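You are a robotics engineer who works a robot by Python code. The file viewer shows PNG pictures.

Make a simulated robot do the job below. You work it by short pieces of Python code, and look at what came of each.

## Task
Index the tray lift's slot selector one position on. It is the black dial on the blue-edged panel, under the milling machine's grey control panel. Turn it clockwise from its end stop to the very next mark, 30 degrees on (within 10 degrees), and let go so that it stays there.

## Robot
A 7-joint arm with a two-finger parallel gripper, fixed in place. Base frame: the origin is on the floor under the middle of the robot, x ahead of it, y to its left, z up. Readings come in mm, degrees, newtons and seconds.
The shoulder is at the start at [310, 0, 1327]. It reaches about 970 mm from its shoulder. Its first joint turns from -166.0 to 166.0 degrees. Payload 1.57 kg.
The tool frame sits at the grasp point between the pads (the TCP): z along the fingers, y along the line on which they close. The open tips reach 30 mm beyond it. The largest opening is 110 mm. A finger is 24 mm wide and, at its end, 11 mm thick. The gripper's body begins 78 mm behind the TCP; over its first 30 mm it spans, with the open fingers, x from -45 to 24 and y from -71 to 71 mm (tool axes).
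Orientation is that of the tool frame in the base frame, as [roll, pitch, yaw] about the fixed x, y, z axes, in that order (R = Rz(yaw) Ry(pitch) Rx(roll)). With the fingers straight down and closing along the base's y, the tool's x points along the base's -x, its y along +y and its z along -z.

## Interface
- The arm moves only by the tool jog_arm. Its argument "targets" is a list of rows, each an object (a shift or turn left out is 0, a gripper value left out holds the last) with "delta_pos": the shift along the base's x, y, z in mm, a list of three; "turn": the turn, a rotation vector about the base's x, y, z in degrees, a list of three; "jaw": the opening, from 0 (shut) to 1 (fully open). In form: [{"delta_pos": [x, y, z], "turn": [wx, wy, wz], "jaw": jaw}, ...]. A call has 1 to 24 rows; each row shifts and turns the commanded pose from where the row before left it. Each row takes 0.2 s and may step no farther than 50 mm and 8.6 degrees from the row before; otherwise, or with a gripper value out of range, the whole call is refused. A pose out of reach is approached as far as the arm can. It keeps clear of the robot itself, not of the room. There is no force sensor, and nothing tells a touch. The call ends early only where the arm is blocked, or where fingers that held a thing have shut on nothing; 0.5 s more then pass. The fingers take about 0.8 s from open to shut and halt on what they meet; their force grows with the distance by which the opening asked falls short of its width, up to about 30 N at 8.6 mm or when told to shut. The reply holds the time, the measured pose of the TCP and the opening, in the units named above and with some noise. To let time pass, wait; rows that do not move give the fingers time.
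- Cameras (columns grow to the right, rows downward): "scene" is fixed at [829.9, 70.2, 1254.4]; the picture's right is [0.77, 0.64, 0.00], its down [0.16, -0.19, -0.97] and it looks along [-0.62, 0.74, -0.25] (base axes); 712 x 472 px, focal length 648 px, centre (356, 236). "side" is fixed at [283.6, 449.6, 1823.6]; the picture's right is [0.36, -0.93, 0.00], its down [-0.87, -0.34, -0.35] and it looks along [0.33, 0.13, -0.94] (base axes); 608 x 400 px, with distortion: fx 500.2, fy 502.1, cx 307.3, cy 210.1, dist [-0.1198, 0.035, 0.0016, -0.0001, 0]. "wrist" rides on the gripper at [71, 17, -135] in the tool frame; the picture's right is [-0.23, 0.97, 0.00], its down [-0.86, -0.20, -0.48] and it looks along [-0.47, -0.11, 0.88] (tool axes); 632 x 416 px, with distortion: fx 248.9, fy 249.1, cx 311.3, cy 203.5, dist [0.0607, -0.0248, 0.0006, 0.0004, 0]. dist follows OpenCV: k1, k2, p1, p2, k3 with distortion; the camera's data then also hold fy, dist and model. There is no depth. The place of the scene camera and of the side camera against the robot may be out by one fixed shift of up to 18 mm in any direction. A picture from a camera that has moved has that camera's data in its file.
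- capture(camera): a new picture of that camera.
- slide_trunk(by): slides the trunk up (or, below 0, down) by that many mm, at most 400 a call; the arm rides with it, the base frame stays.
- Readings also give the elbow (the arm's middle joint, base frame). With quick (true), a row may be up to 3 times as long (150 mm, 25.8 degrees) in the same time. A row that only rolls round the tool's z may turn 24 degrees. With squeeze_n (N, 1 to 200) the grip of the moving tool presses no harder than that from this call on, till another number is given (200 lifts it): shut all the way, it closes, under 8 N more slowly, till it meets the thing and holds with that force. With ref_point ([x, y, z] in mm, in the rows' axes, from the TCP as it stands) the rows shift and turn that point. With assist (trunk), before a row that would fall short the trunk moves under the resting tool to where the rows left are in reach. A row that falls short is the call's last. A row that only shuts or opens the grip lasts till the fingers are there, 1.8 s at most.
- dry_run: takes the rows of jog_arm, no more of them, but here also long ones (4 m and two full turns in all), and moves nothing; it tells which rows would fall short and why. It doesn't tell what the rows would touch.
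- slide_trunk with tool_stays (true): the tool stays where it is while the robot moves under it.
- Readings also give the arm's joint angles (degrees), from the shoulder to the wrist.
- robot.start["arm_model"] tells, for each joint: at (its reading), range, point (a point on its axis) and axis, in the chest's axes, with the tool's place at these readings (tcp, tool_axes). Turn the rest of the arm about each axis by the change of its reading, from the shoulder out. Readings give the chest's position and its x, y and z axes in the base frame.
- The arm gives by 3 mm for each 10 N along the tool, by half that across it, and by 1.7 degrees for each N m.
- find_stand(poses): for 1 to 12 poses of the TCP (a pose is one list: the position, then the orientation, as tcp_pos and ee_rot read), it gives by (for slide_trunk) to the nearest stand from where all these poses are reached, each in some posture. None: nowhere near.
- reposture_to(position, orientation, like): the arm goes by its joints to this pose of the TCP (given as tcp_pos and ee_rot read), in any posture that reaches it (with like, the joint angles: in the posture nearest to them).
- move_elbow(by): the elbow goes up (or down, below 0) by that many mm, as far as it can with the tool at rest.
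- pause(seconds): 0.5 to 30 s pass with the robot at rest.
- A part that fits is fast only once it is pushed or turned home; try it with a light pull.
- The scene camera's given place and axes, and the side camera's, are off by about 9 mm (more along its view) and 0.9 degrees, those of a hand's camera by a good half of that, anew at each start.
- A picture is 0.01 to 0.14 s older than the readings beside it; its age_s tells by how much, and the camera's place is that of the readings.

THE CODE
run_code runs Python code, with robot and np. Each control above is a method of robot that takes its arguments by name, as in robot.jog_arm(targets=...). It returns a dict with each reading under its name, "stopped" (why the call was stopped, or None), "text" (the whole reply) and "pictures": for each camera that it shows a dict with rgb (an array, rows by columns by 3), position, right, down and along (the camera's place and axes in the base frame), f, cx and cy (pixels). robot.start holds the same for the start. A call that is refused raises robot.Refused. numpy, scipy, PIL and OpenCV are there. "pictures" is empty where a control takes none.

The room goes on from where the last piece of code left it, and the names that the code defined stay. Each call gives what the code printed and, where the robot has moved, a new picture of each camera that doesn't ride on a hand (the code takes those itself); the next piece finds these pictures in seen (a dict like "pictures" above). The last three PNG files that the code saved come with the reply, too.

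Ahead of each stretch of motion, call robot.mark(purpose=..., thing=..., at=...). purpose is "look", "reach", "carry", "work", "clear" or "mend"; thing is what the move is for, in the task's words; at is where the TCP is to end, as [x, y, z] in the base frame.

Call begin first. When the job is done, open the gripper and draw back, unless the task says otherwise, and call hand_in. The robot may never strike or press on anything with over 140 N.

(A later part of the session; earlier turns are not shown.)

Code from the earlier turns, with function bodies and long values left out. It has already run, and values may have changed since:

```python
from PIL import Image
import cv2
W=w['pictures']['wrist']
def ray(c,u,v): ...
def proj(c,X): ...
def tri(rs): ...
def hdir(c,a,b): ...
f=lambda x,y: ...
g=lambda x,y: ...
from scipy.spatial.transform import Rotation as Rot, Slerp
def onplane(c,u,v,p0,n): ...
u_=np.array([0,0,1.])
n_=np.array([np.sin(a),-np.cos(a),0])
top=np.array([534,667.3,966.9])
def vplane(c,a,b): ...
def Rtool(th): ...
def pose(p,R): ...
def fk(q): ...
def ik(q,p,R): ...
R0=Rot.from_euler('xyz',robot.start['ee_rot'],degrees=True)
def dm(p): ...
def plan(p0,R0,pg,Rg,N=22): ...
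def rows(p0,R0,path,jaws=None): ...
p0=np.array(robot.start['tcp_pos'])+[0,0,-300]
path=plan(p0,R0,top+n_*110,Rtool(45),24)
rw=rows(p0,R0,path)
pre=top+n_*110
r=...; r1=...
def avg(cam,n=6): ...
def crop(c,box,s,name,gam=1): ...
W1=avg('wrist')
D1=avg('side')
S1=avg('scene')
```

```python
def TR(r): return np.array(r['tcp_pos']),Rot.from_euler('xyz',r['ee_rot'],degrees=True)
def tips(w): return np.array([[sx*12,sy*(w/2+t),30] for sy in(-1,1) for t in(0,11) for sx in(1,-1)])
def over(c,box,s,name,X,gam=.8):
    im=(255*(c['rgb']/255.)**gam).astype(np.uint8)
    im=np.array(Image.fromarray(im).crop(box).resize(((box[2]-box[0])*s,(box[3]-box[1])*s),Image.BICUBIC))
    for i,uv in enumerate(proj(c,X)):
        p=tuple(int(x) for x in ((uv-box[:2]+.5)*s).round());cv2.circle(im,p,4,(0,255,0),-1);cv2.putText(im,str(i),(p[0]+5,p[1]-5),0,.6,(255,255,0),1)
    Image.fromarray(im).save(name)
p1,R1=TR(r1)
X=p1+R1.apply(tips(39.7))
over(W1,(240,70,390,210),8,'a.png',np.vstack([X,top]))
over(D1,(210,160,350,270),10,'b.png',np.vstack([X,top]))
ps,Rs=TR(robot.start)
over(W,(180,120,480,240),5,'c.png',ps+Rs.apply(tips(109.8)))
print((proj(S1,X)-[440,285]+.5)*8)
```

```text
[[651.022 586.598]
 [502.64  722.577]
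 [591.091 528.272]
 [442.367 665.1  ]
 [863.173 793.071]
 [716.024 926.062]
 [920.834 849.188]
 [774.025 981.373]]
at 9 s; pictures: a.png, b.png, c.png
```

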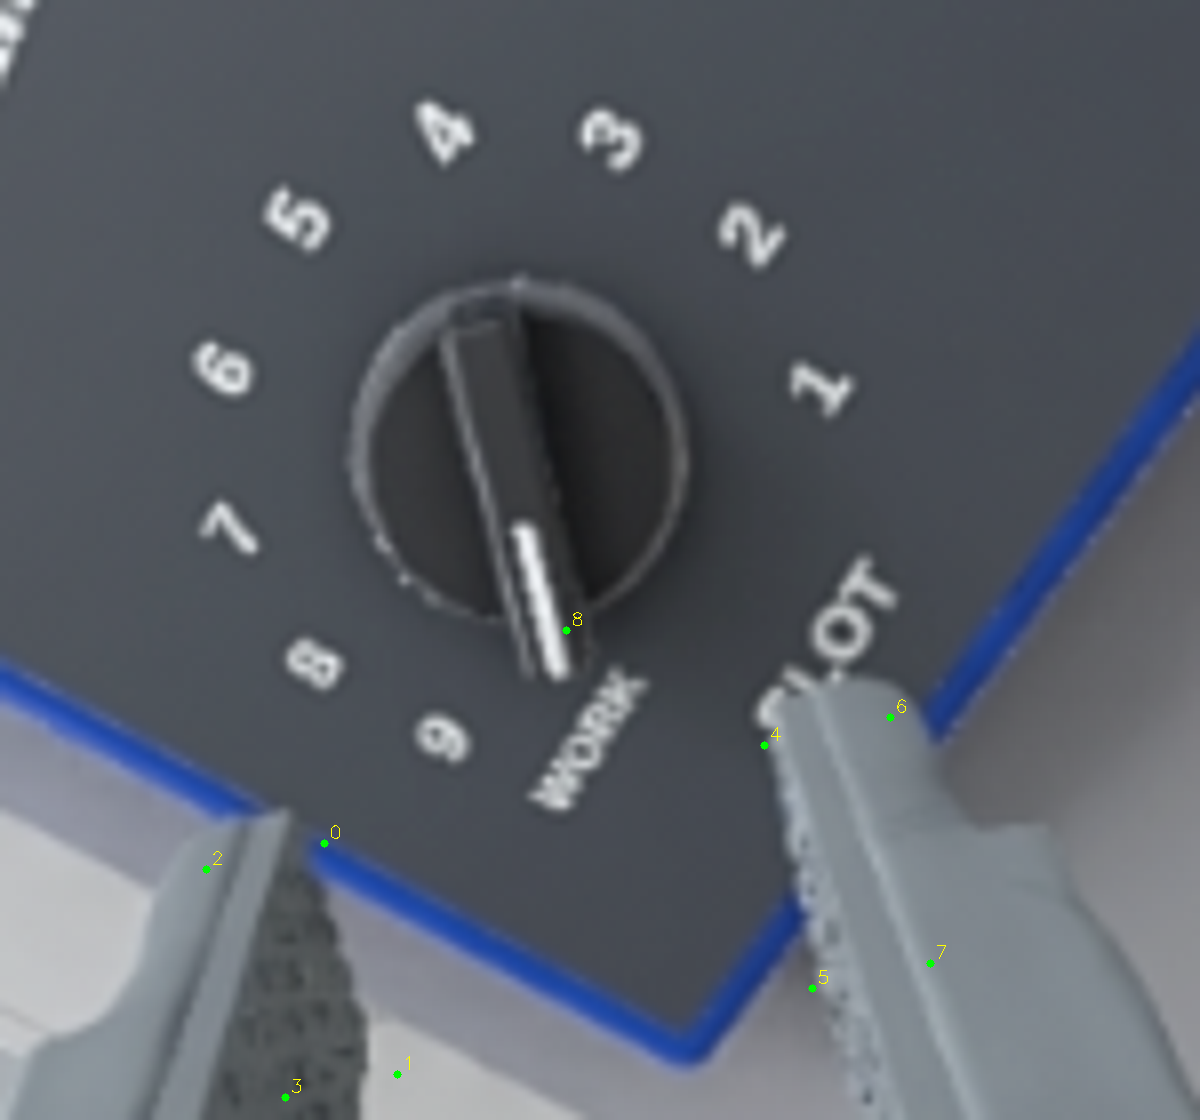

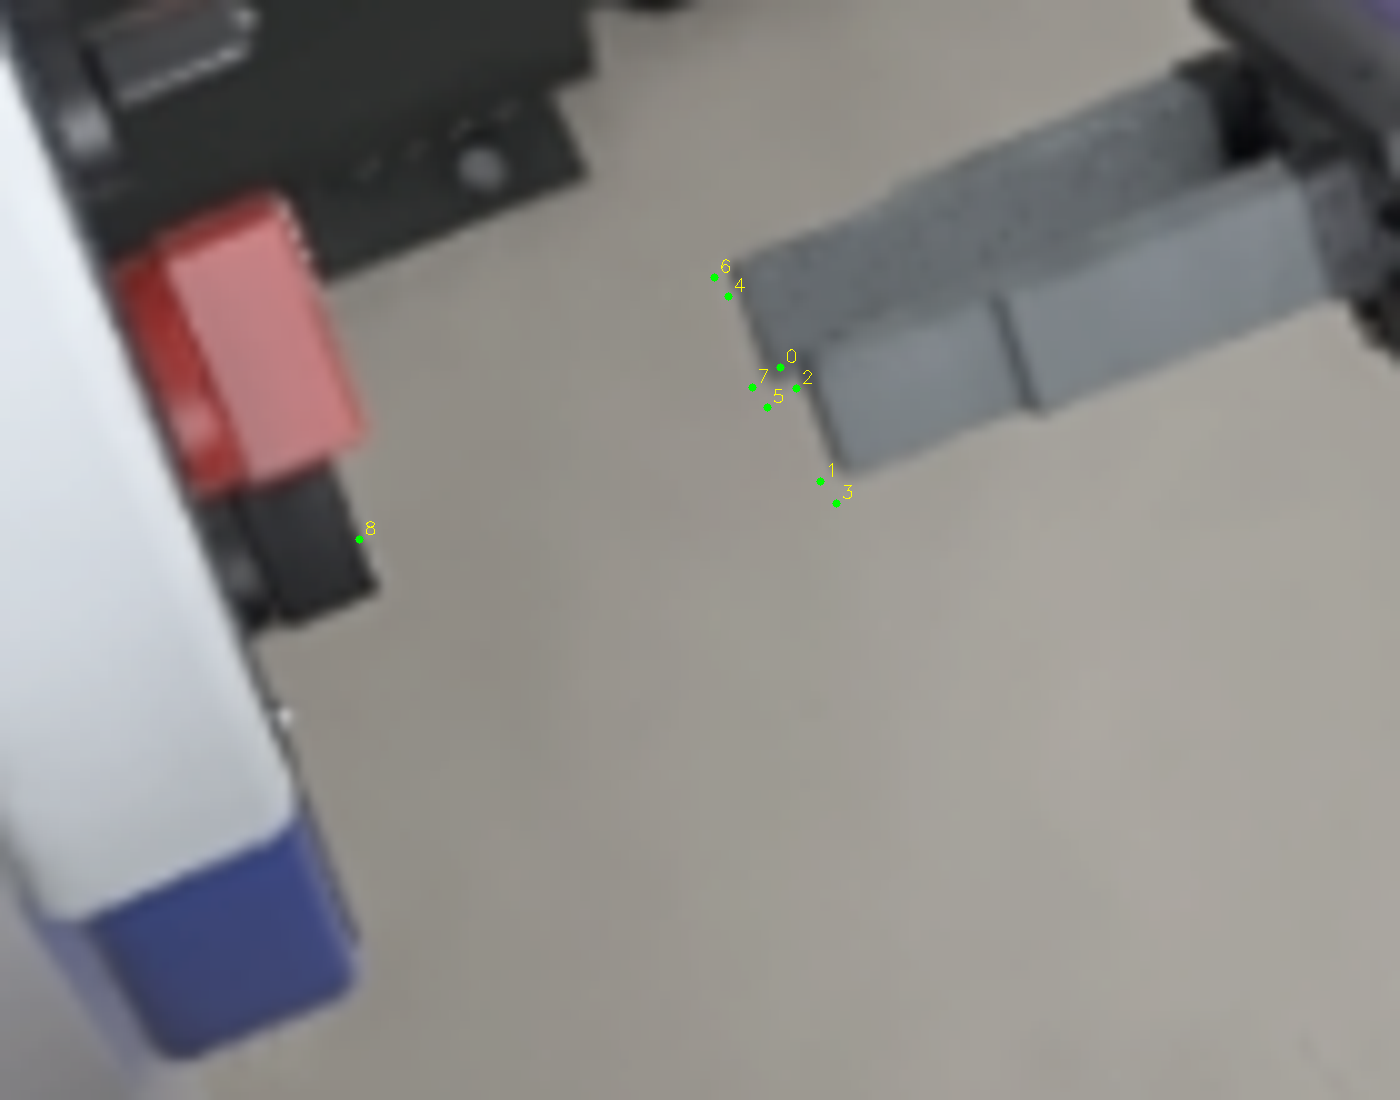

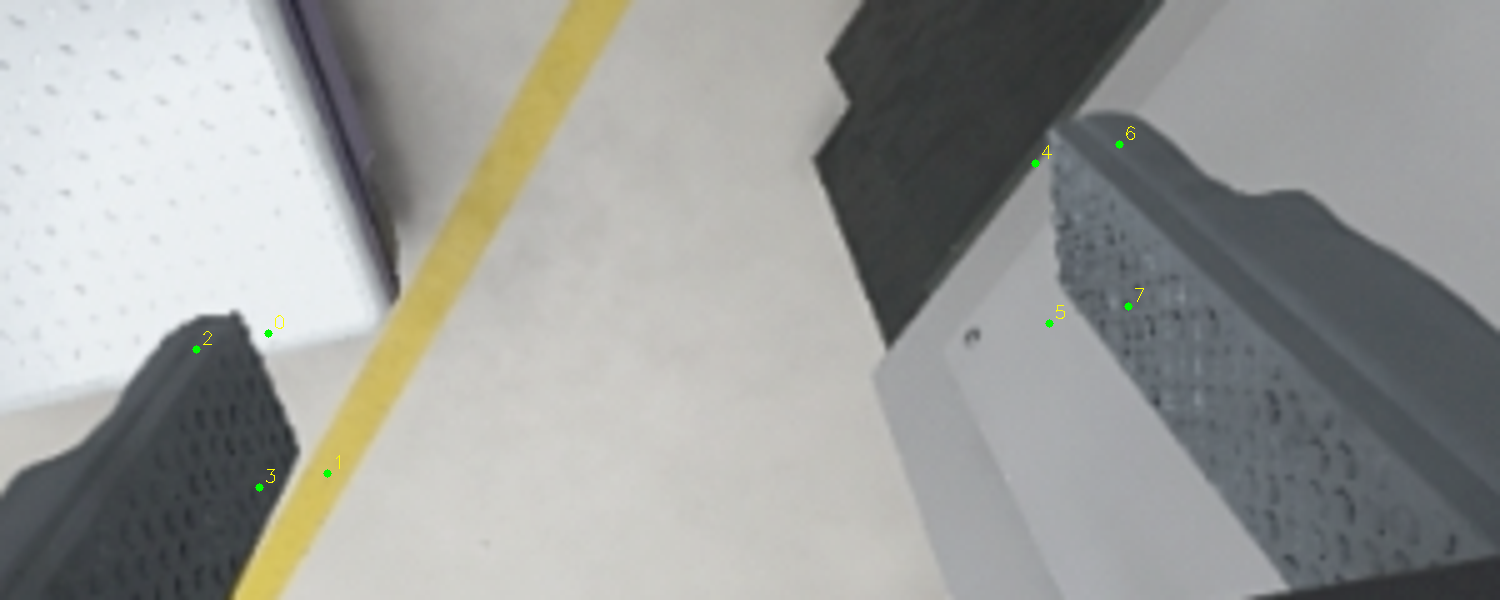

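```python
from scipy.optimize import least_squares
def px(o,s): return lambda x,y:np.array([o[0]+x/s-.5,o[1]+y/s-.5])
cw0=px((180,120),5);cw=px((240,70),8);cd=px((210,160),10);cs_=px((440,285),8);fw=px((0,0),2.5);fs=px((410,220),5);s2=px((0,0),2)
def cen(c,uv,rad):
    g=c['rgb'].astype(float).mean(2);yy,xx=np.mgrid[:g.shape[0],:g.shape[1]]
    for _ in range(3):
        m=np.hypot(xx-uv[0],yy-uv[1])<rad;w=np.clip(g[m]-np.percentile(g[m],35)-15,0,None)
        uv=np.array([w@xx[m],w@yy[m]])/w.sum()
    return uv
dS=[(617,570),(697,451),(708,312),(646,192),(522,124),(373,128),(240,200),(159,329),(152,470)]
dW=[(820,388),(752,235),(612,138),(445,132),(298,218),(223,368),(228,528),(315,663),(443,738)]
views={'S':(S1,0),'D':(D1,1),'W0':(W,2),'W1':(W1,2)}
poses={0:(ps,Rs,109.8),1:(p1,R1,39.7)}
obs=[]
for i in range(9):
    obs+=[('S',('pl',i),cen(S1,cs_(*dS[i]),7),.3),('W1',('pl',i),cen(W1,cw(*dW[i]),8),.3)]
for i,(a,b) in enumerate([((162,152),(492,318)),((132,850),(815,497)),((702,237),(662,55)),((690,374),(740,112))]):
    obs+=[('S',('pl',9+i),fs(*a),.6),('W1',('pl',9+i),fw(*b),.8)]
obs+=[('S',('bar','pi'),cs_(484,484),.4),('W1',('bar','pi'),cw(521,522),.4),('S',('bar','po'),cs_(376,586),.4),('W1',('bar','po'),cw(559,680),.4),
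('S',('bar','b-'),cs_(598,339),.5),('W1',('bar','b-'),cw(443,335),.5),('S',('bar','b+'),cs_(626,370),.5),('W1',('bar','b+'),cw(505,323),.6),
('D',('bar','f-'),cd(378,590),.5),('S',('bar','f-'),cs_(355,566),.6),('W1',('bar','f-'),cw(527,683),.6),('D',('bar','g-'),cd(288,626),.6),('S',('bar','g-'),cs_(320,508),1),
('D',('pl',10),cd(358,945),1.5)]
for v,k,i,uv in [('W0',0,0,cw0(238,311)),('W0',0,1,cw0(300,450)),('W0',0,4,cw0(1048,129)),('W0',0,5,cw0(1062,285)),('W1',1,0,cw(293,808)),('W1',1,1,cw(368,1040)),('W1',1,4,cw(772,698)),
  ('D',1,4,cd(735,268)),('D',1,5,cd(775,380)),('D',1,3,cd(845,477)),('S',1,2,cs_(548,626)),('S',1,3,cs_(402,757)),('S',0,1,s2(216,411)),('S',0,4,s2(338,384))]:
    obs.append((v,('tip',k,i),uv,1.0 if (v,k)!=('S',0) else 2))
NP=13
def adj(c,d):
    B=np.array([c['right'],c['down'],c['along']]).T
    B2=B@Rot.from_rotvec(d[3:],degrees=True).as_matrix()
    o=dict(c);o['position']=c['position']+B@d[:3];o['right'],o['down'],o['along']=B2.T;return o
def geo(x):
    a=np.radians(x[21]);return x[18:21],np.array([np.cos(a),np.sin(a),0]),np.array([np.sin(a),-np.cos(a),0])
def point(x,k):
    C,r,n=geo(x);H,L,Wd,pi,po,th,Hb,dw=x[22:30]
    if k[0]=='pl':
        a,b=x[30+2*k[1]:32+2*k[1]];return C+a*r+b*u_
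    if k[0]=='bar':
        t=np.radians(th);ex=np.sin(t)*r+np.cos(t)*u_;ey=np.cross(-n,ex)
        a,b,h={'pi':(-pi,0,H),'po':(-po,0,H),'b-':(L,-Wd,H),'b+':(L,Wd,H),'f-':(-L,-Wd,H),'g-':(-L,-Wd,Hb)}[k[1]]
        return C+a*ex+b*ey+h*n
    p,R,w=poses[k[1]];return p+R.apply(tips(w+(dw if k[2] in(0,1,4,5) else 0))[k[2]])
def res(x):
    cams={v:adj(c,x[6*i:6*i+6]) for v,(c,i) in views.items()}
    o=[(proj(cams[v],point(x,k))[0]-uv)/s for v,k,uv,s in obs]
    o.append(x[:18]/np.array([10,10,12,.6,.6,.6]*2+[3,3,4,.35,.35,.35]))
    d=x[30:48].reshape(9,2);t=np.radians(135-30*np.arange(9))
    o.append((d[:,0]*np.cos(t)-d[:,1]*np.sin(t))/1.0)
    o.append([x[29]/2])
    return np.concatenate(o)
x0=np.r_[np.zeros(18),top-n_*28,44.7,28,22,4,3,21,45,10,0,np.zeros(2*NP)]
sol=least_squares(res,x0,loss='soft_l1');x=sol.x
sd=np.sqrt(np.diag(np.linalg.inv(sol.jac.T@sol.jac)))
print(sol.cost,x[:18].reshape(3,6));print('C,yaw',x[18:22],sd[18:22]);print('H,L,W,pi,po,th,Hb,dw',x[22:30],sd[22:30])
d=x[30:].reshape(-1,2);print(np.c_[d,np.hypot(*d.T),np.degrees(np.arctan2(*d.T))])
C,r2,n2=geo(x);T=C+n2*x[22];print('top',T,'in tool',R1.inv().apply(T-p1))
rr=res(x)[:2*len(obs)].reshape(-1,2)
print([(o[:2],e) for o,e in zip(obs,rr) if np.abs(e).max()>1.5])
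```

```text
15.870047140902134 [[ -2.658 -10.775  13.306  -0.208   0.894  -0.168]
 [ -0.89    2.113   7.919  -0.121  -0.05    0.082]
 [  0.733   1.979   5.244  -0.393   0.139   0.063]]
C,yaw [517.35  691.962 975.513  44.546] [1.034 1.062 0.61  0.58 ]
H,L,W,pi,po,th,Hb,dw [27.237 21.442  3.603  1.639 21.704 44.727  9.412  2.334] [0.708 0.321 0.328 0.406 0.457 0.681 1.329 1.038]
[[  28.354  -28.352   40.097  134.998]
 [  38.571  -10.203   39.897  104.817]
 [  38.697   10.421   40.076   74.928]
 [  28.445   28.279   40.11    45.167]
 [  10.15    38.838   40.142   14.646]
 [ -10.686   38.697   40.145  -15.438]
 [ -28.4     28.93    40.54   -44.47 ]
 [ -38.878   10.414   40.249  -75.005]
 [ -38.823  -10.353   40.18  -104.931]
 [ -61.41    96.968  114.778  -32.346]
 [ -61.429  -65.837   90.045 -136.983]
 [  57.689   75.676   95.157   37.319]
 [  57.795   44.339   72.844   52.505]]
top [536.457 672.55  975.513] in tool [ 13.087  -2.366 113.16 ]
[(('S', ('bar', 'b-')), array([-1.07 ,  1.672])), (('S', ('bar', 'b+')), array([0.67 , 2.531])), (('W0', ('tip', 0, 5)), array([-0.145,  1.967]))]
at 9 s; pictures: none, as the robot has not moved
```

```python
r_,n_=r2,n2
G=T+n_*17;RG=Rtool(45)
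robot.mark(purpose='reach',thing="tray lift's slot selector",at=[float(v) for v in G])
dd=G-p1;ax=(dd@n_)*n_;lat=dd-ax
sl=Slerp([0,1],Rot.concatenate([R1,RG]))
fa=[.1,.28,.5,.7,.85,.95,1];fl=[.2,.55,.85,1,1,1,1]
pth=[(p1+ax*a+lat*b,sl(b)) for a,b in zip(fa,fl)]
r2_=robot.jog_arm(targets=rows(p1,R1,pth,[0.25]+[None]*6));print(r2_['text'],G)
W2=avg('wrist');D2=avg('side');S2=avg('scene')
crop(W2,(240,100,390,240),8,'a.png',.7)
crop(D2,(210,160,350,270),10,'b.png',.8)
crop(S2,(440,285,570,425),8,'c.png',.7)
```

```text
clock: 11.7
tcp_pos: [549.4, 660.9, 978.3]
ee_rot: [-90.2, -44.7, 44.4]
gripper_width: 27.7
joint angles: [-29.1, 59.8, -41.4, 69.4, -63.6, 64.9, -16.4]
elbow: [599.1, 188.3, 860.8]
joints allow a turn about the tool's z of: [250.0, -160.0]
trunk travel left (down, up): [-202.0, 408.0]
chest position: [310.7, 0.9, 1027.1]
chest axes: [[1.0, 0.0, -0.0006], [0.0, 1.0, -0.0011], [0.0006, 0.0011, 1.0]] [548.382 660.434 975.513]
at 12 s; pictures: scene, side, a.png, b.png, c.png
```

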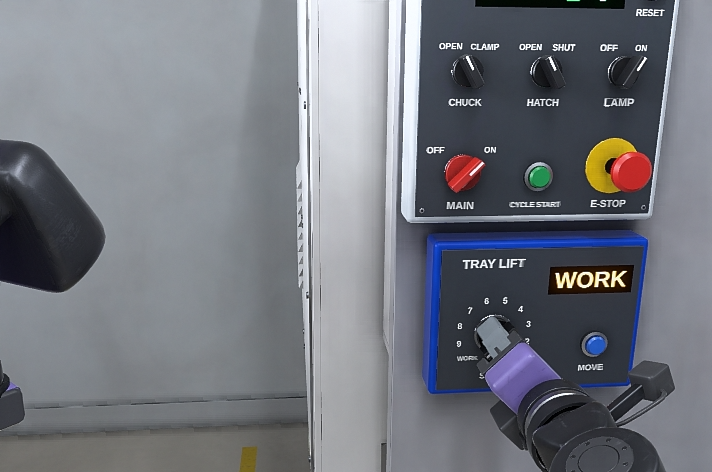

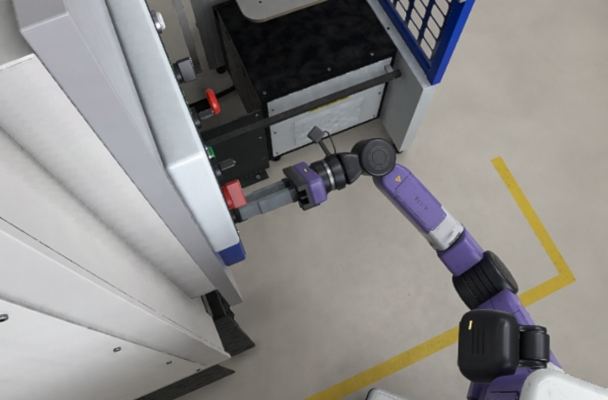

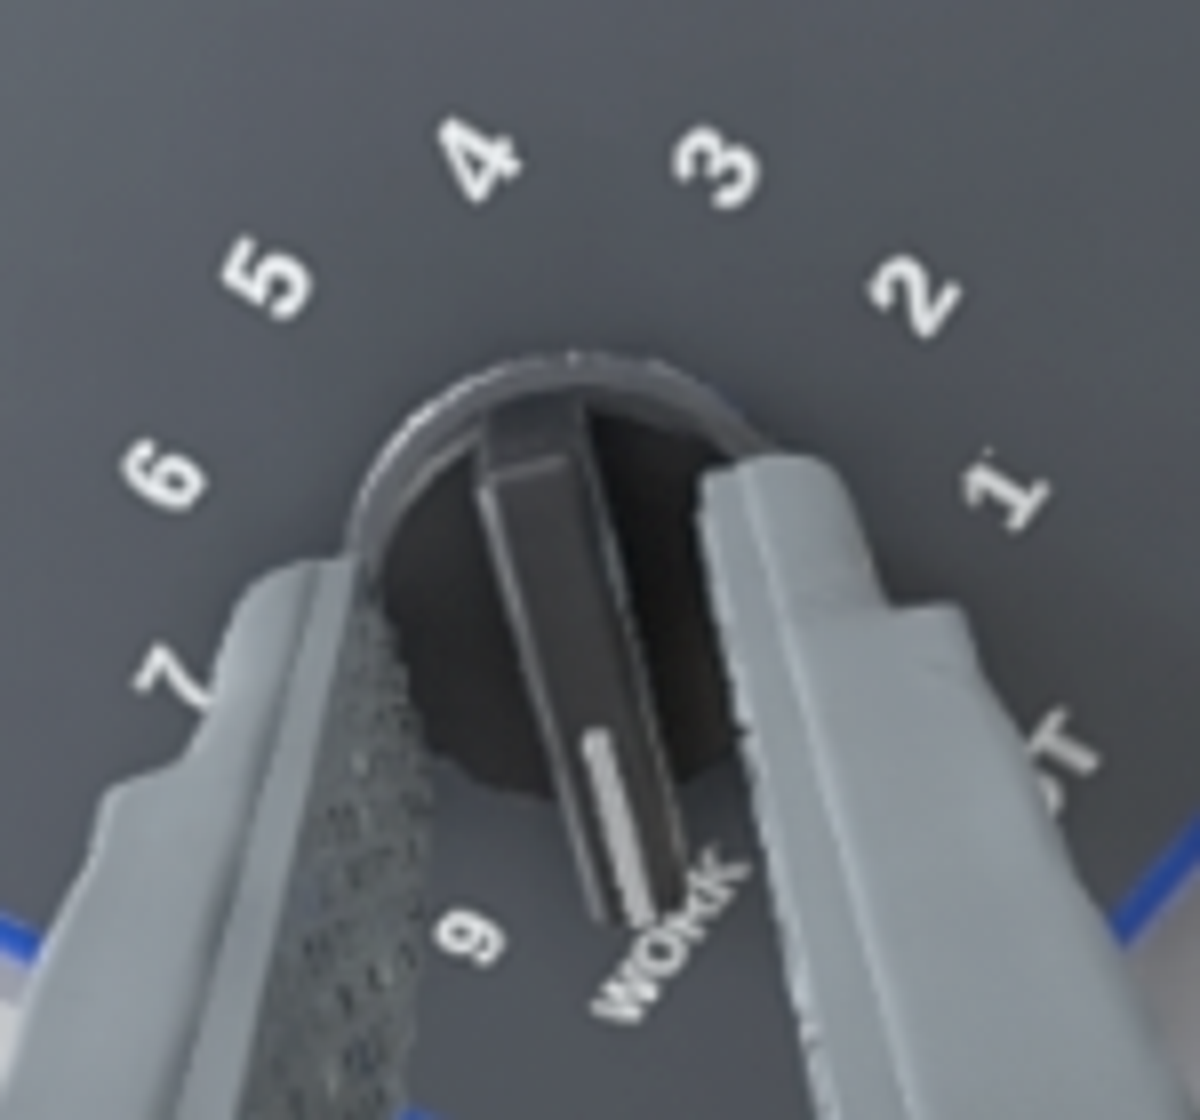

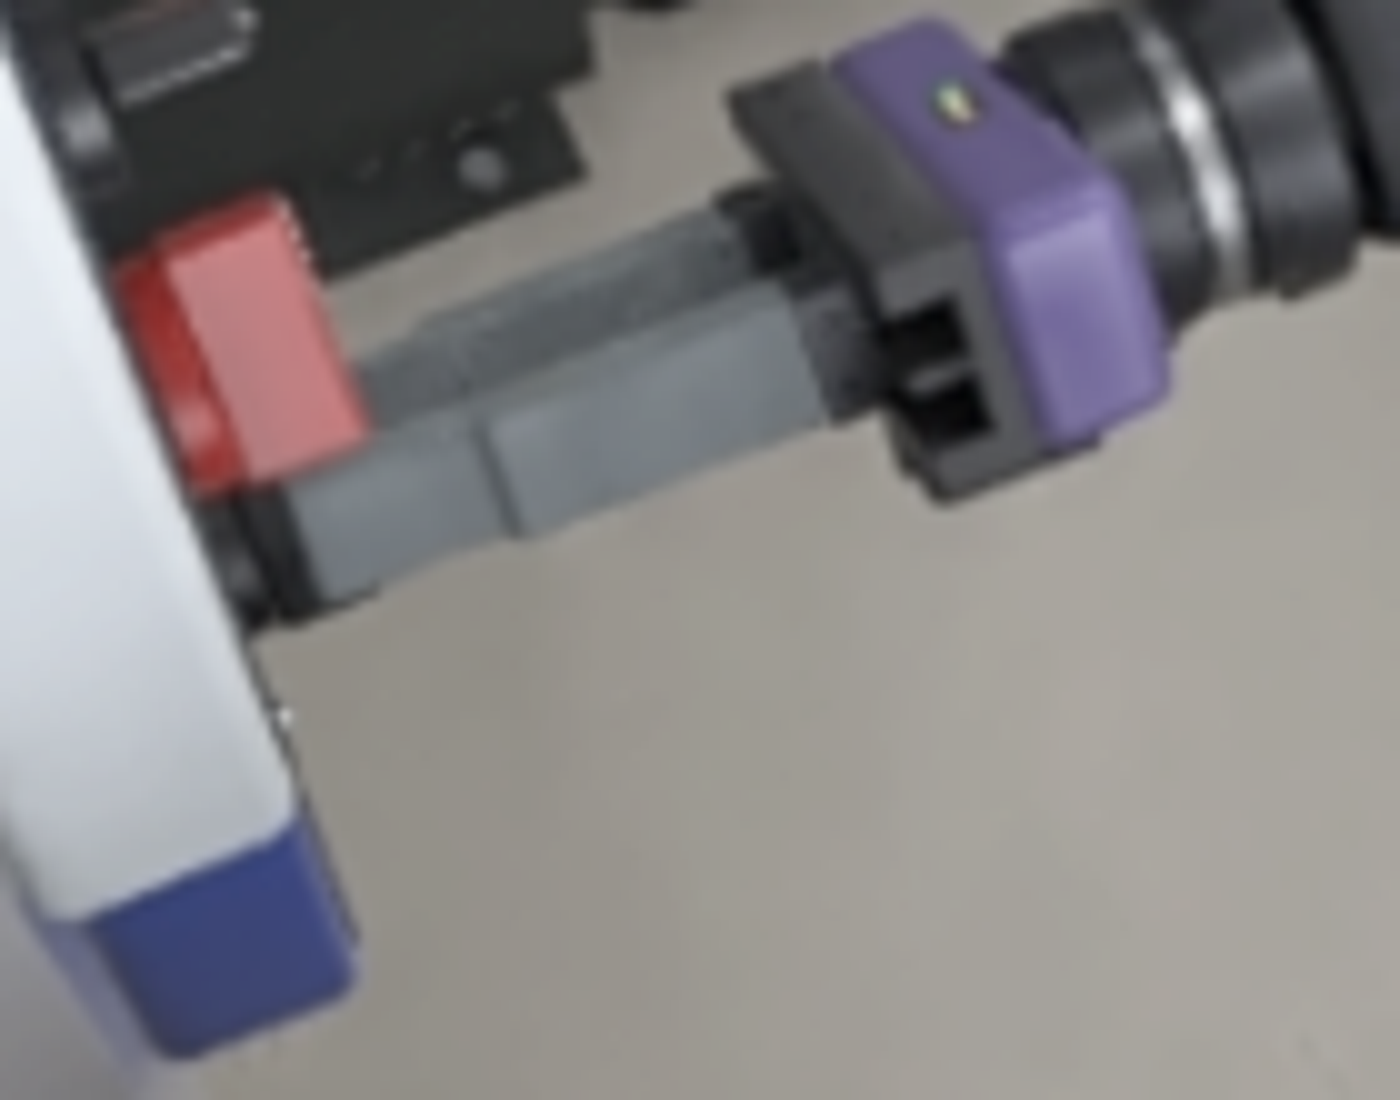

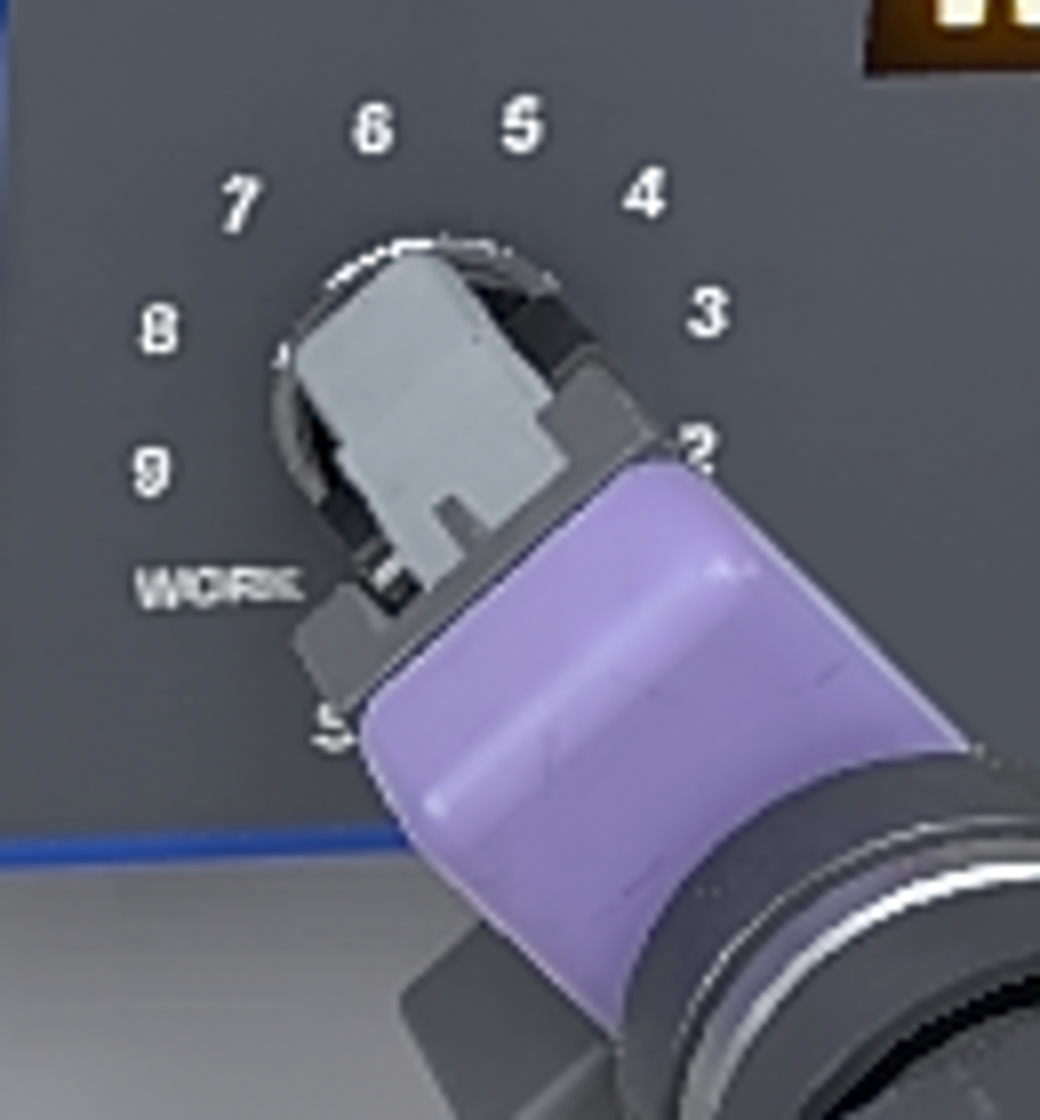

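```python
p2,R2=TR(r2_);poses[2]=(p2,R2,27.7);views['W2']=(W2,2)
for c,(p,R,_) in zip((W,W1,W2),poses.values()):print(R.inv().apply(c['position']-p))
c2=px((240,100),8)
for i,uv in {0:(1005,490),1:(915,295),2:(718,168),3:(480,160),4:(268,278),5:(165,475),8:(470,937)}.items():
    obs.append(('W2',('pl',i),cen(W2,c2(*uv),8.5 if i<8 else 6),.3))
obs+=[('W2',('bar','pi'),c2(594,732),.4),('W2',('bar','po'),c2(641,918),.7),('W2',('bar','b-'),c2(478,482),.5),('W2',('bar','b+'),c2(570,458),.5),('W2',('bar','f-'),c2(598,924),.6),
('W2',('tip',2,0),c2(358,556),1),('W2',('tip',2,1),c2(432,790),1),('W2',('tip',2,4),c2(703,472),1),('D',('tip',2,3),cd(322,608),1),('S',('tip',2,2),cs_(425,245),1),('S',('tip',2,3),cs_(290,362),1)]
sol=least_squares(res,x,loss='soft_l1');x=sol.x
sd=np.sqrt(np.diag(np.linalg.inv(sol.jac.T@sol.jac)))
print(sol.cost,x[:18].reshape(3,6));print('C,yaw',x[18:22],sd[18:22]);print('H,L,W,pi,po,th,Hb,dw',x[22:30],sd[22:30])
C,r_,n_=geo(x);T=C+n_*x[22];print('top',T,'in tool',R2.inv().apply(T-p2))
rr=res(x)[:2*len(obs)].reshape(-1,2)
print([(o[:2],e) for o,e in zip(obs,rr) if np.abs(e).max()>1.5])
```

```text
[  72.47    16.657 -134.559]
[  71.8     16.774 -135.546]
[  71.456   16.739 -135.345]
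23.212414216307646 [[ -3.205 -11.148  13.101  -0.222   0.922  -0.184]
 [ -1.586   1.789   2.757  -0.149  -0.022   0.183]
 [  0.114   1.485   5.182  -0.442   0.322   0.149]]
C,yaw [516.834 692.817 975.37   44.735] [0.782 0.548 0.332 0.504]
H,L,W,pi,po,th,Hb,dw [27.132 21.297  3.723  1.98  21.7   44.838  9.468  2.398] [0.529 0.249 0.175 0.336 0.449 0.463 1.215 0.671]
top [535.93  673.543 975.37 ] in tool [-2.613  1.471 18.463]
[(('S', ('bar', 'b-')), array([-1.293,  1.543])), (('S', ('bar', 'b+')), array([0.683, 2.678])), (('W0', ('tip', 0, 5)), array([-0.154,  2.36 ])), (('W2', ('tip', 2, 0)), array([ 0.162, -1.893]))]
at 12 s; pictures: none, as the robot has not moved
```

```python
G=T+n_*17.5
robot.mark(purpose='reach',thing="tray lift's slot selector",at=[float(v) for v in G])
dlt=G-p2
r3=robot.jog_arm(targets=[{'delta_pos':[float(v) for v in dlt],'jaw':0.18},{'jaw':0.0}]);print(r3['text'],G)
W3=avg('wrist');crop(W3,(240,100,390,240),8,'a.png',.7)
```

```text
clock: 12.3
tcp_pos: [547.7, 662.1, 975.3]
ee_rot: [-89.9, -44.7, 44.3]
gripper_width: 8.8
joint angles: [-29.3, 59.6, -41.4, 69.2, -63.6, 64.8, -16.8]
elbow: [601.0, 188.5, 859.8]
joints allow a turn about the tool's z of: [250.0, -160.0]
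trunk travel left (down, up): [-202.0, 408.0]
chest position: [310.8, 1.1, 1027.0]
chest axes: [[1.0, 0.0, -0.0007], [0.0, 1.0, -0.0012], [0.0007, 0.0012, 1.0]] [548.247 661.112 975.37 ]
at 12 s; pictures: scene, side, a.png
```

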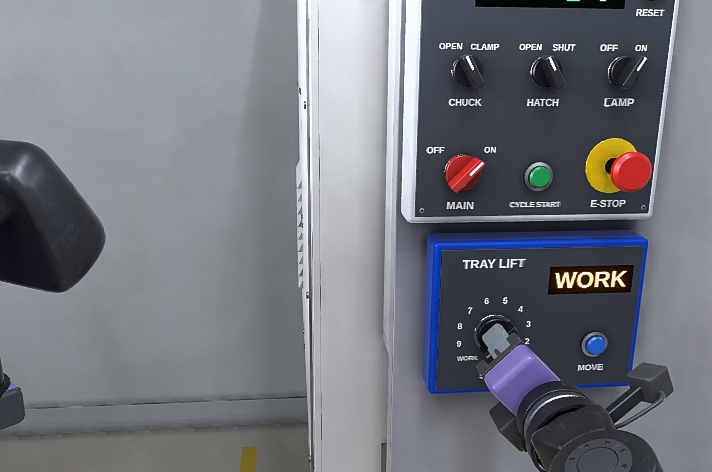

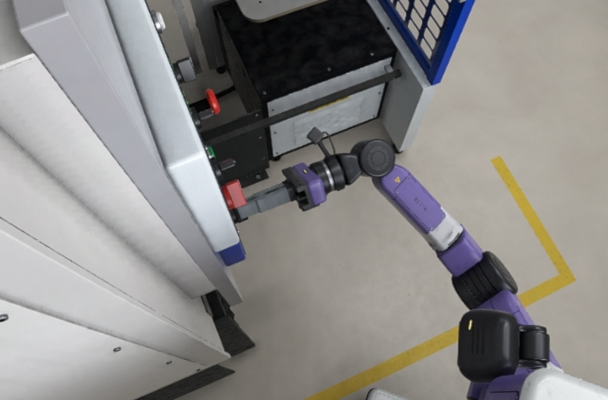

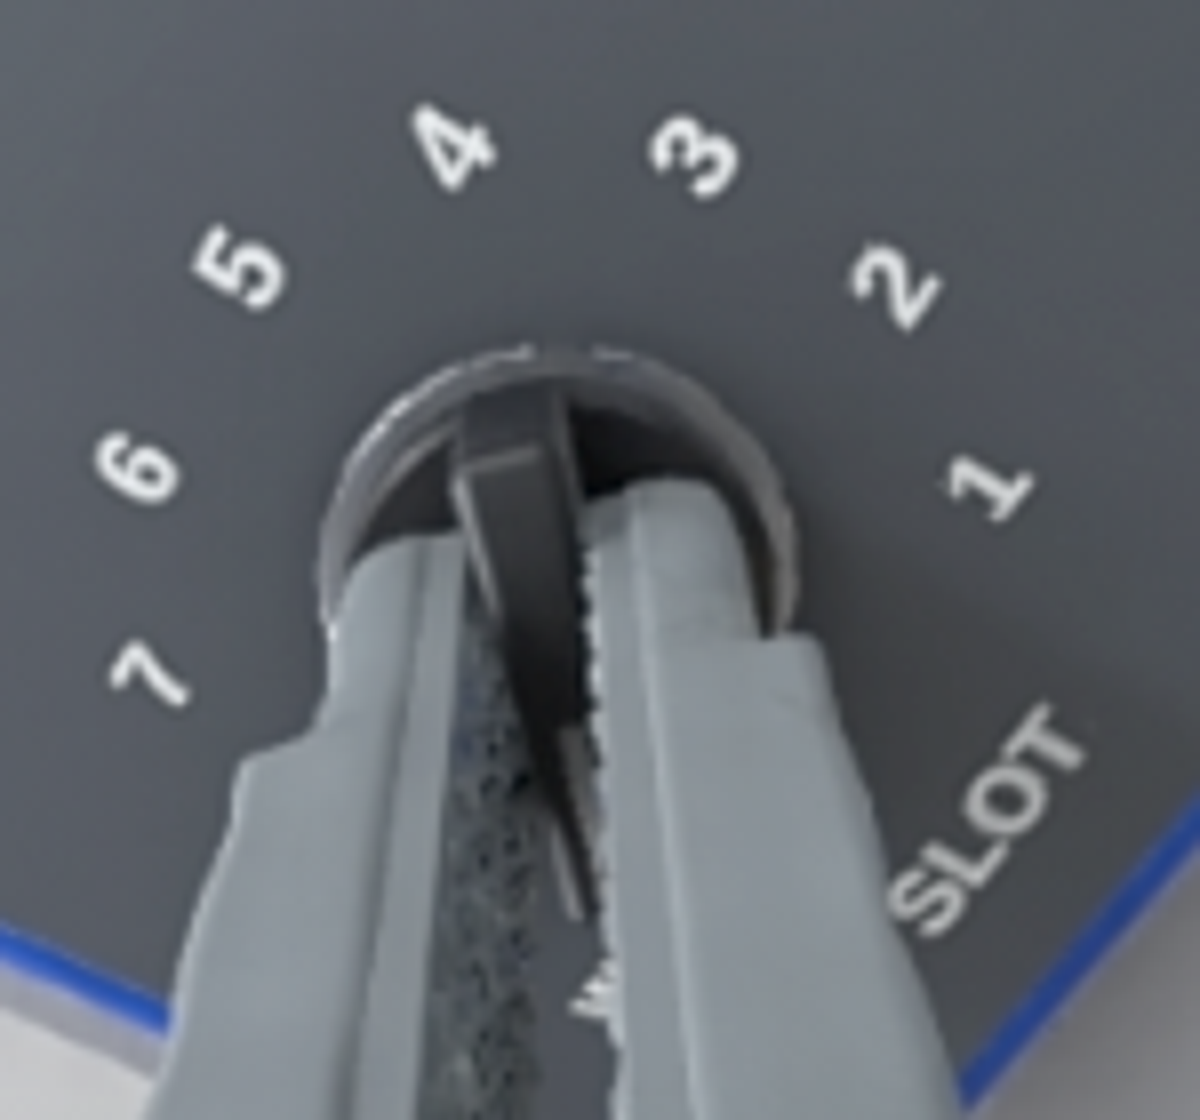

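```python
robot.mark(purpose='work',thing="tray lift's slot selector",at=[float(v) for v in G])
r4=robot.jog_arm(targets=[{'turn':[float(v) for v in -n_*a]} for a in (2.5,4.5,5.5,5.5,5.5,4.3,2.5)]);print(r4['text'])
W4=avg('wrist');crop(W4,(240,100,390,240),8,'a.png',.7)
S4=avg('scene');crop(S4,(440,250,650,425),6,'b.png',.7)
```

```text
clock: 14.0
tcp_pos: [547.8, 662.2, 975.1]
ee_rot: [-90.0, -14.6, 44.4]
gripper_width: 8.8
joint angles: [-28.3, 60.5, -43.7, 69.0, -61.5, 63.8, 12.6]
elbow: [600.9, 188.2, 864.2]
joints allow a turn about the tool's z of: [220.0, -190.0]
trunk travel left (down, up): [-202.0, 408.0]
chest position: [311.0, 1.1, 1026.0]
chest axes: [[1.0, 0.0, -0.0007], [0.0, 1.0, -0.0011], [0.0007, 0.0011, 1.0]]
at 14 s; pictures: scene, side, a.png, b.png
```

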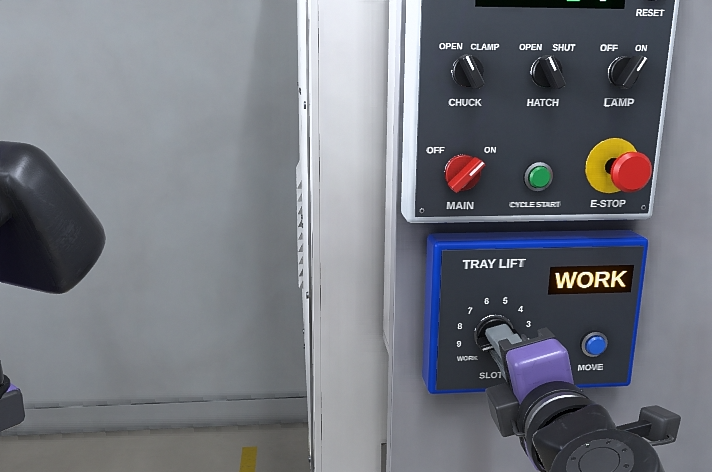

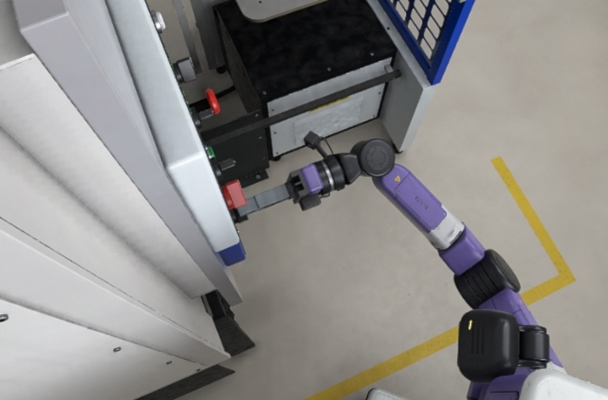

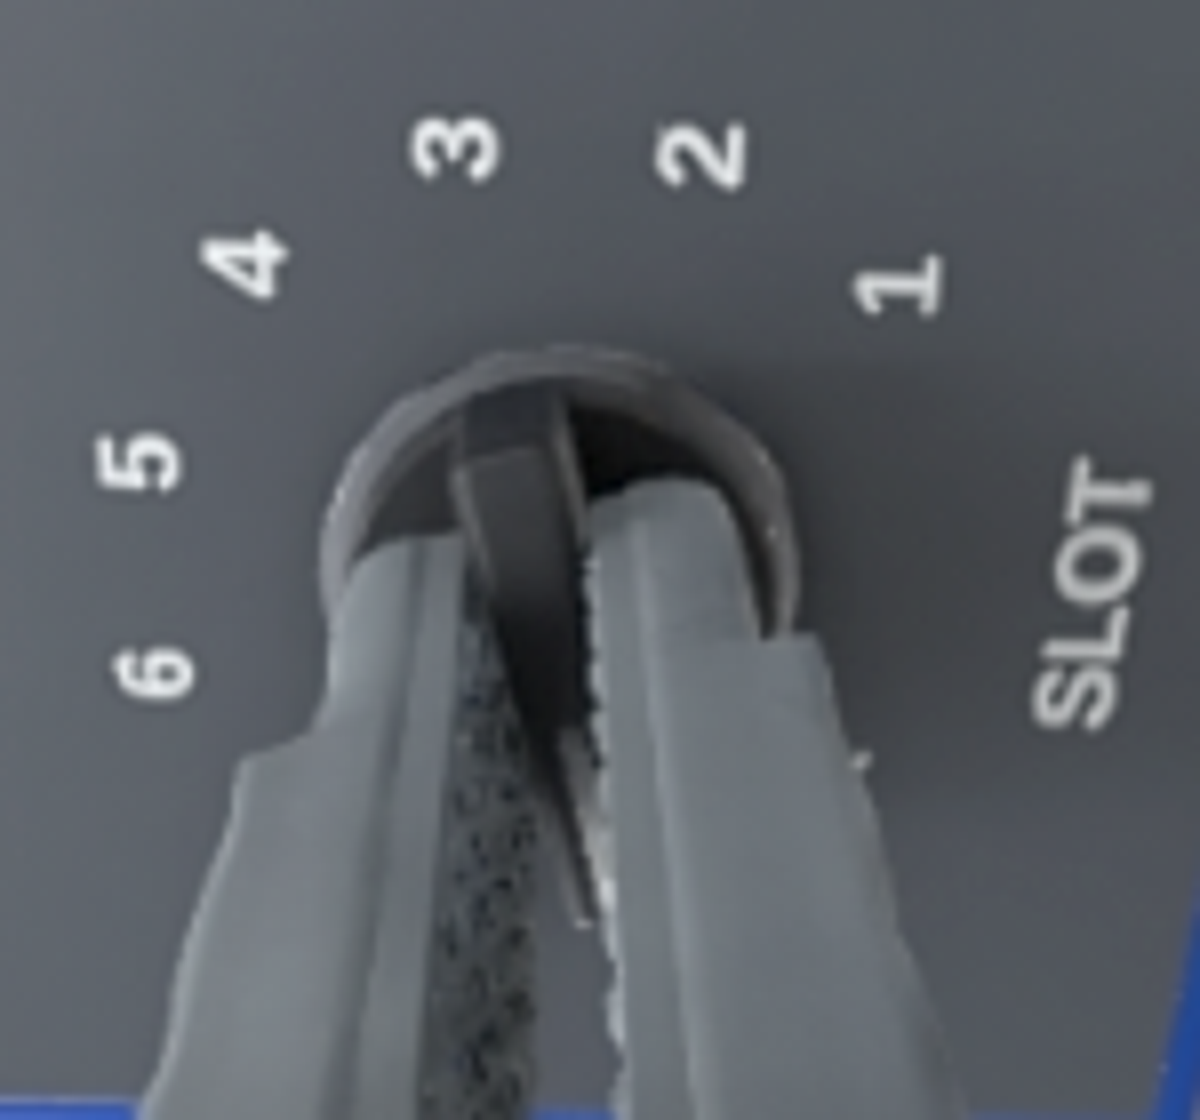

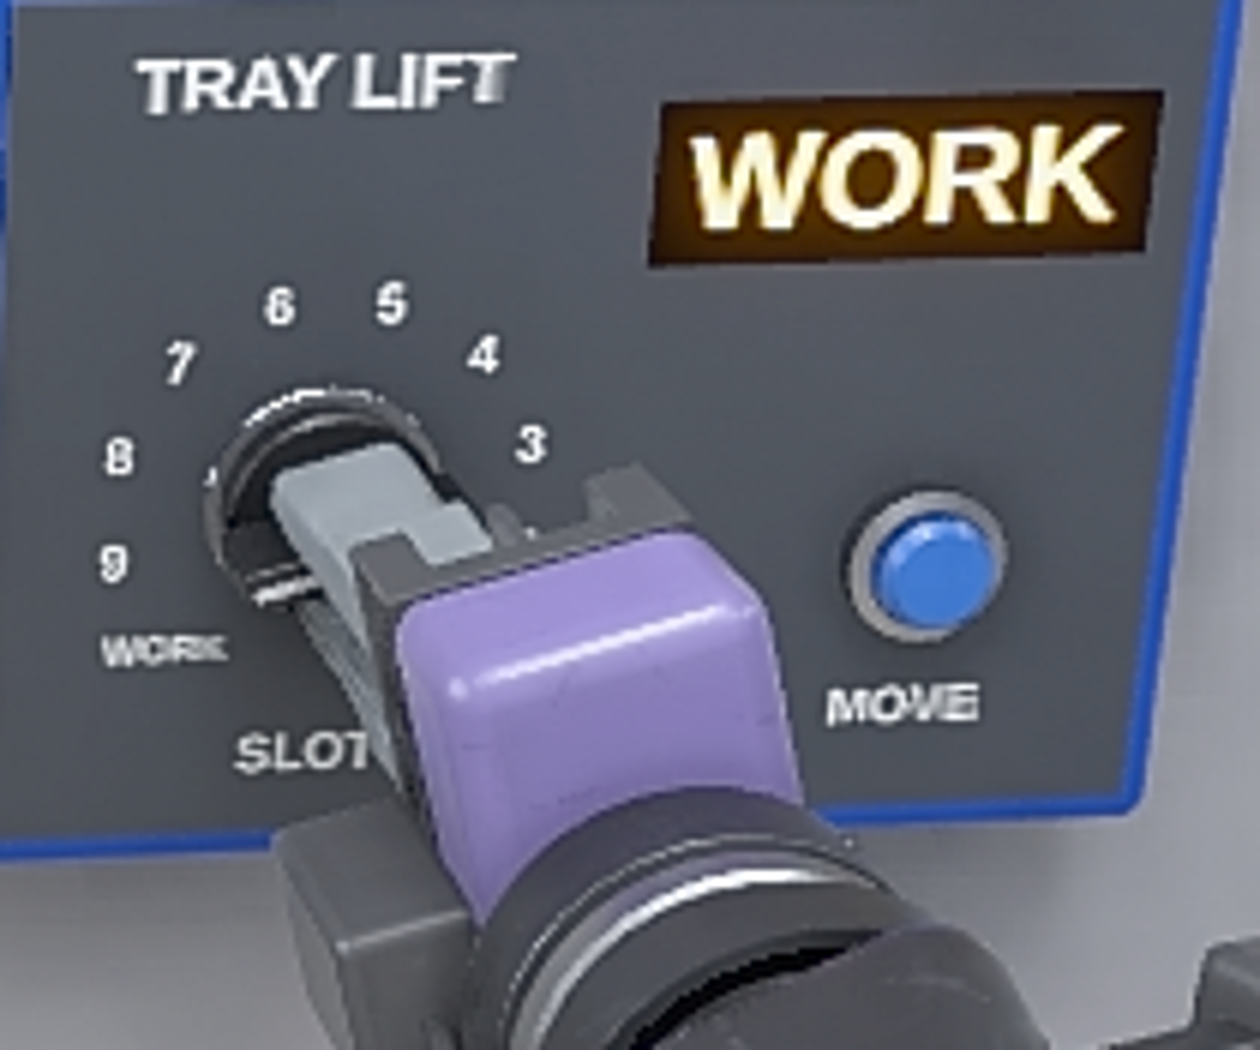

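```python
robot.mark(purpose='clear',thing="tray lift's slot selector",at=[float(v) for v in G+n_*135])
tg=[{'jaw':0.3}]+[{'delta_pos':[float(v) for v in n_*a]} for a in (8,20,32,35,27,13)]
tg[3]['jaw']=1.0
r5=robot.jog_arm(targets=tg);print(r5['text'])
W5=avg('wrist');crop(W5,(230,50,380,190),8,'a.png',.7)
S5=avg('scene');crop(S5,(440,285,570,425),8,'b.png',.7)
def ang(c,i):
    c=adj(c,x[6*i:6*i+6]);g=np.arange(-22,22,.25);a,b=np.meshgrid(g,g)
    uv=proj(c,T+a.reshape(-1,1)*r_+b.reshape(-1,1)*u_).reshape(*a.shape,2).astype(np.float32)
    im=cv2.remap(c['rgb'].mean(2).astype(np.float32),uv[...,0],uv[...,1],cv2.INTER_LINEAR)
    n,l,st,_=cv2.connectedComponentsWithStats((im>170).astype(np.uint8));m=l==1+st[1:,4].argmax()
    Q=np.c_[a[m],b[m]];mu=Q.mean(0);v=np.linalg.svd(Q-mu,full_matrices=False)[2][0];v*=np.sign(v@mu)
    return round(np.degrees(np.arctan2(*v)),1),round(np.degrees(np.arctan2(*mu)),1)
print('before',ang(S1,0),ang(W1,2),'after',ang(S5,0),ang(W5,2))
```

```text
clock: 16.8
tcp_pos: [641.7, 564.4, 974.3]
ee_rot: [-90.6, -14.6, 44.6]
gripper_width: 109.9
joint angles: [-16.9, 60.3, -42.3, 68.8, -57.4, 75.6, 11.2]
elbow: [634.4, 127.9, 863.4]
joints allow a turn about the tool's z of: [220.0, -190.0]
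trunk travel left (down, up): [-202.0, 408.0]
chest position: [311.0, 0.9, 1026.0]
chest axes: [[1.0, -0.0001, -0.0007], [0.0001, 1.0, -0.0009], [0.0007, 0.0009, 1.0]]
before (np.float64(-135.2), np.float64(-135.9)) (np.float64(-134.8), np.float64(-135.4)) after (np.float64(-104.0), np.float64(-105.8)) (np.float64(-104.2), np.float64(-101.2))
at 17 s; pictures: scene, side, a.png, b.png
```

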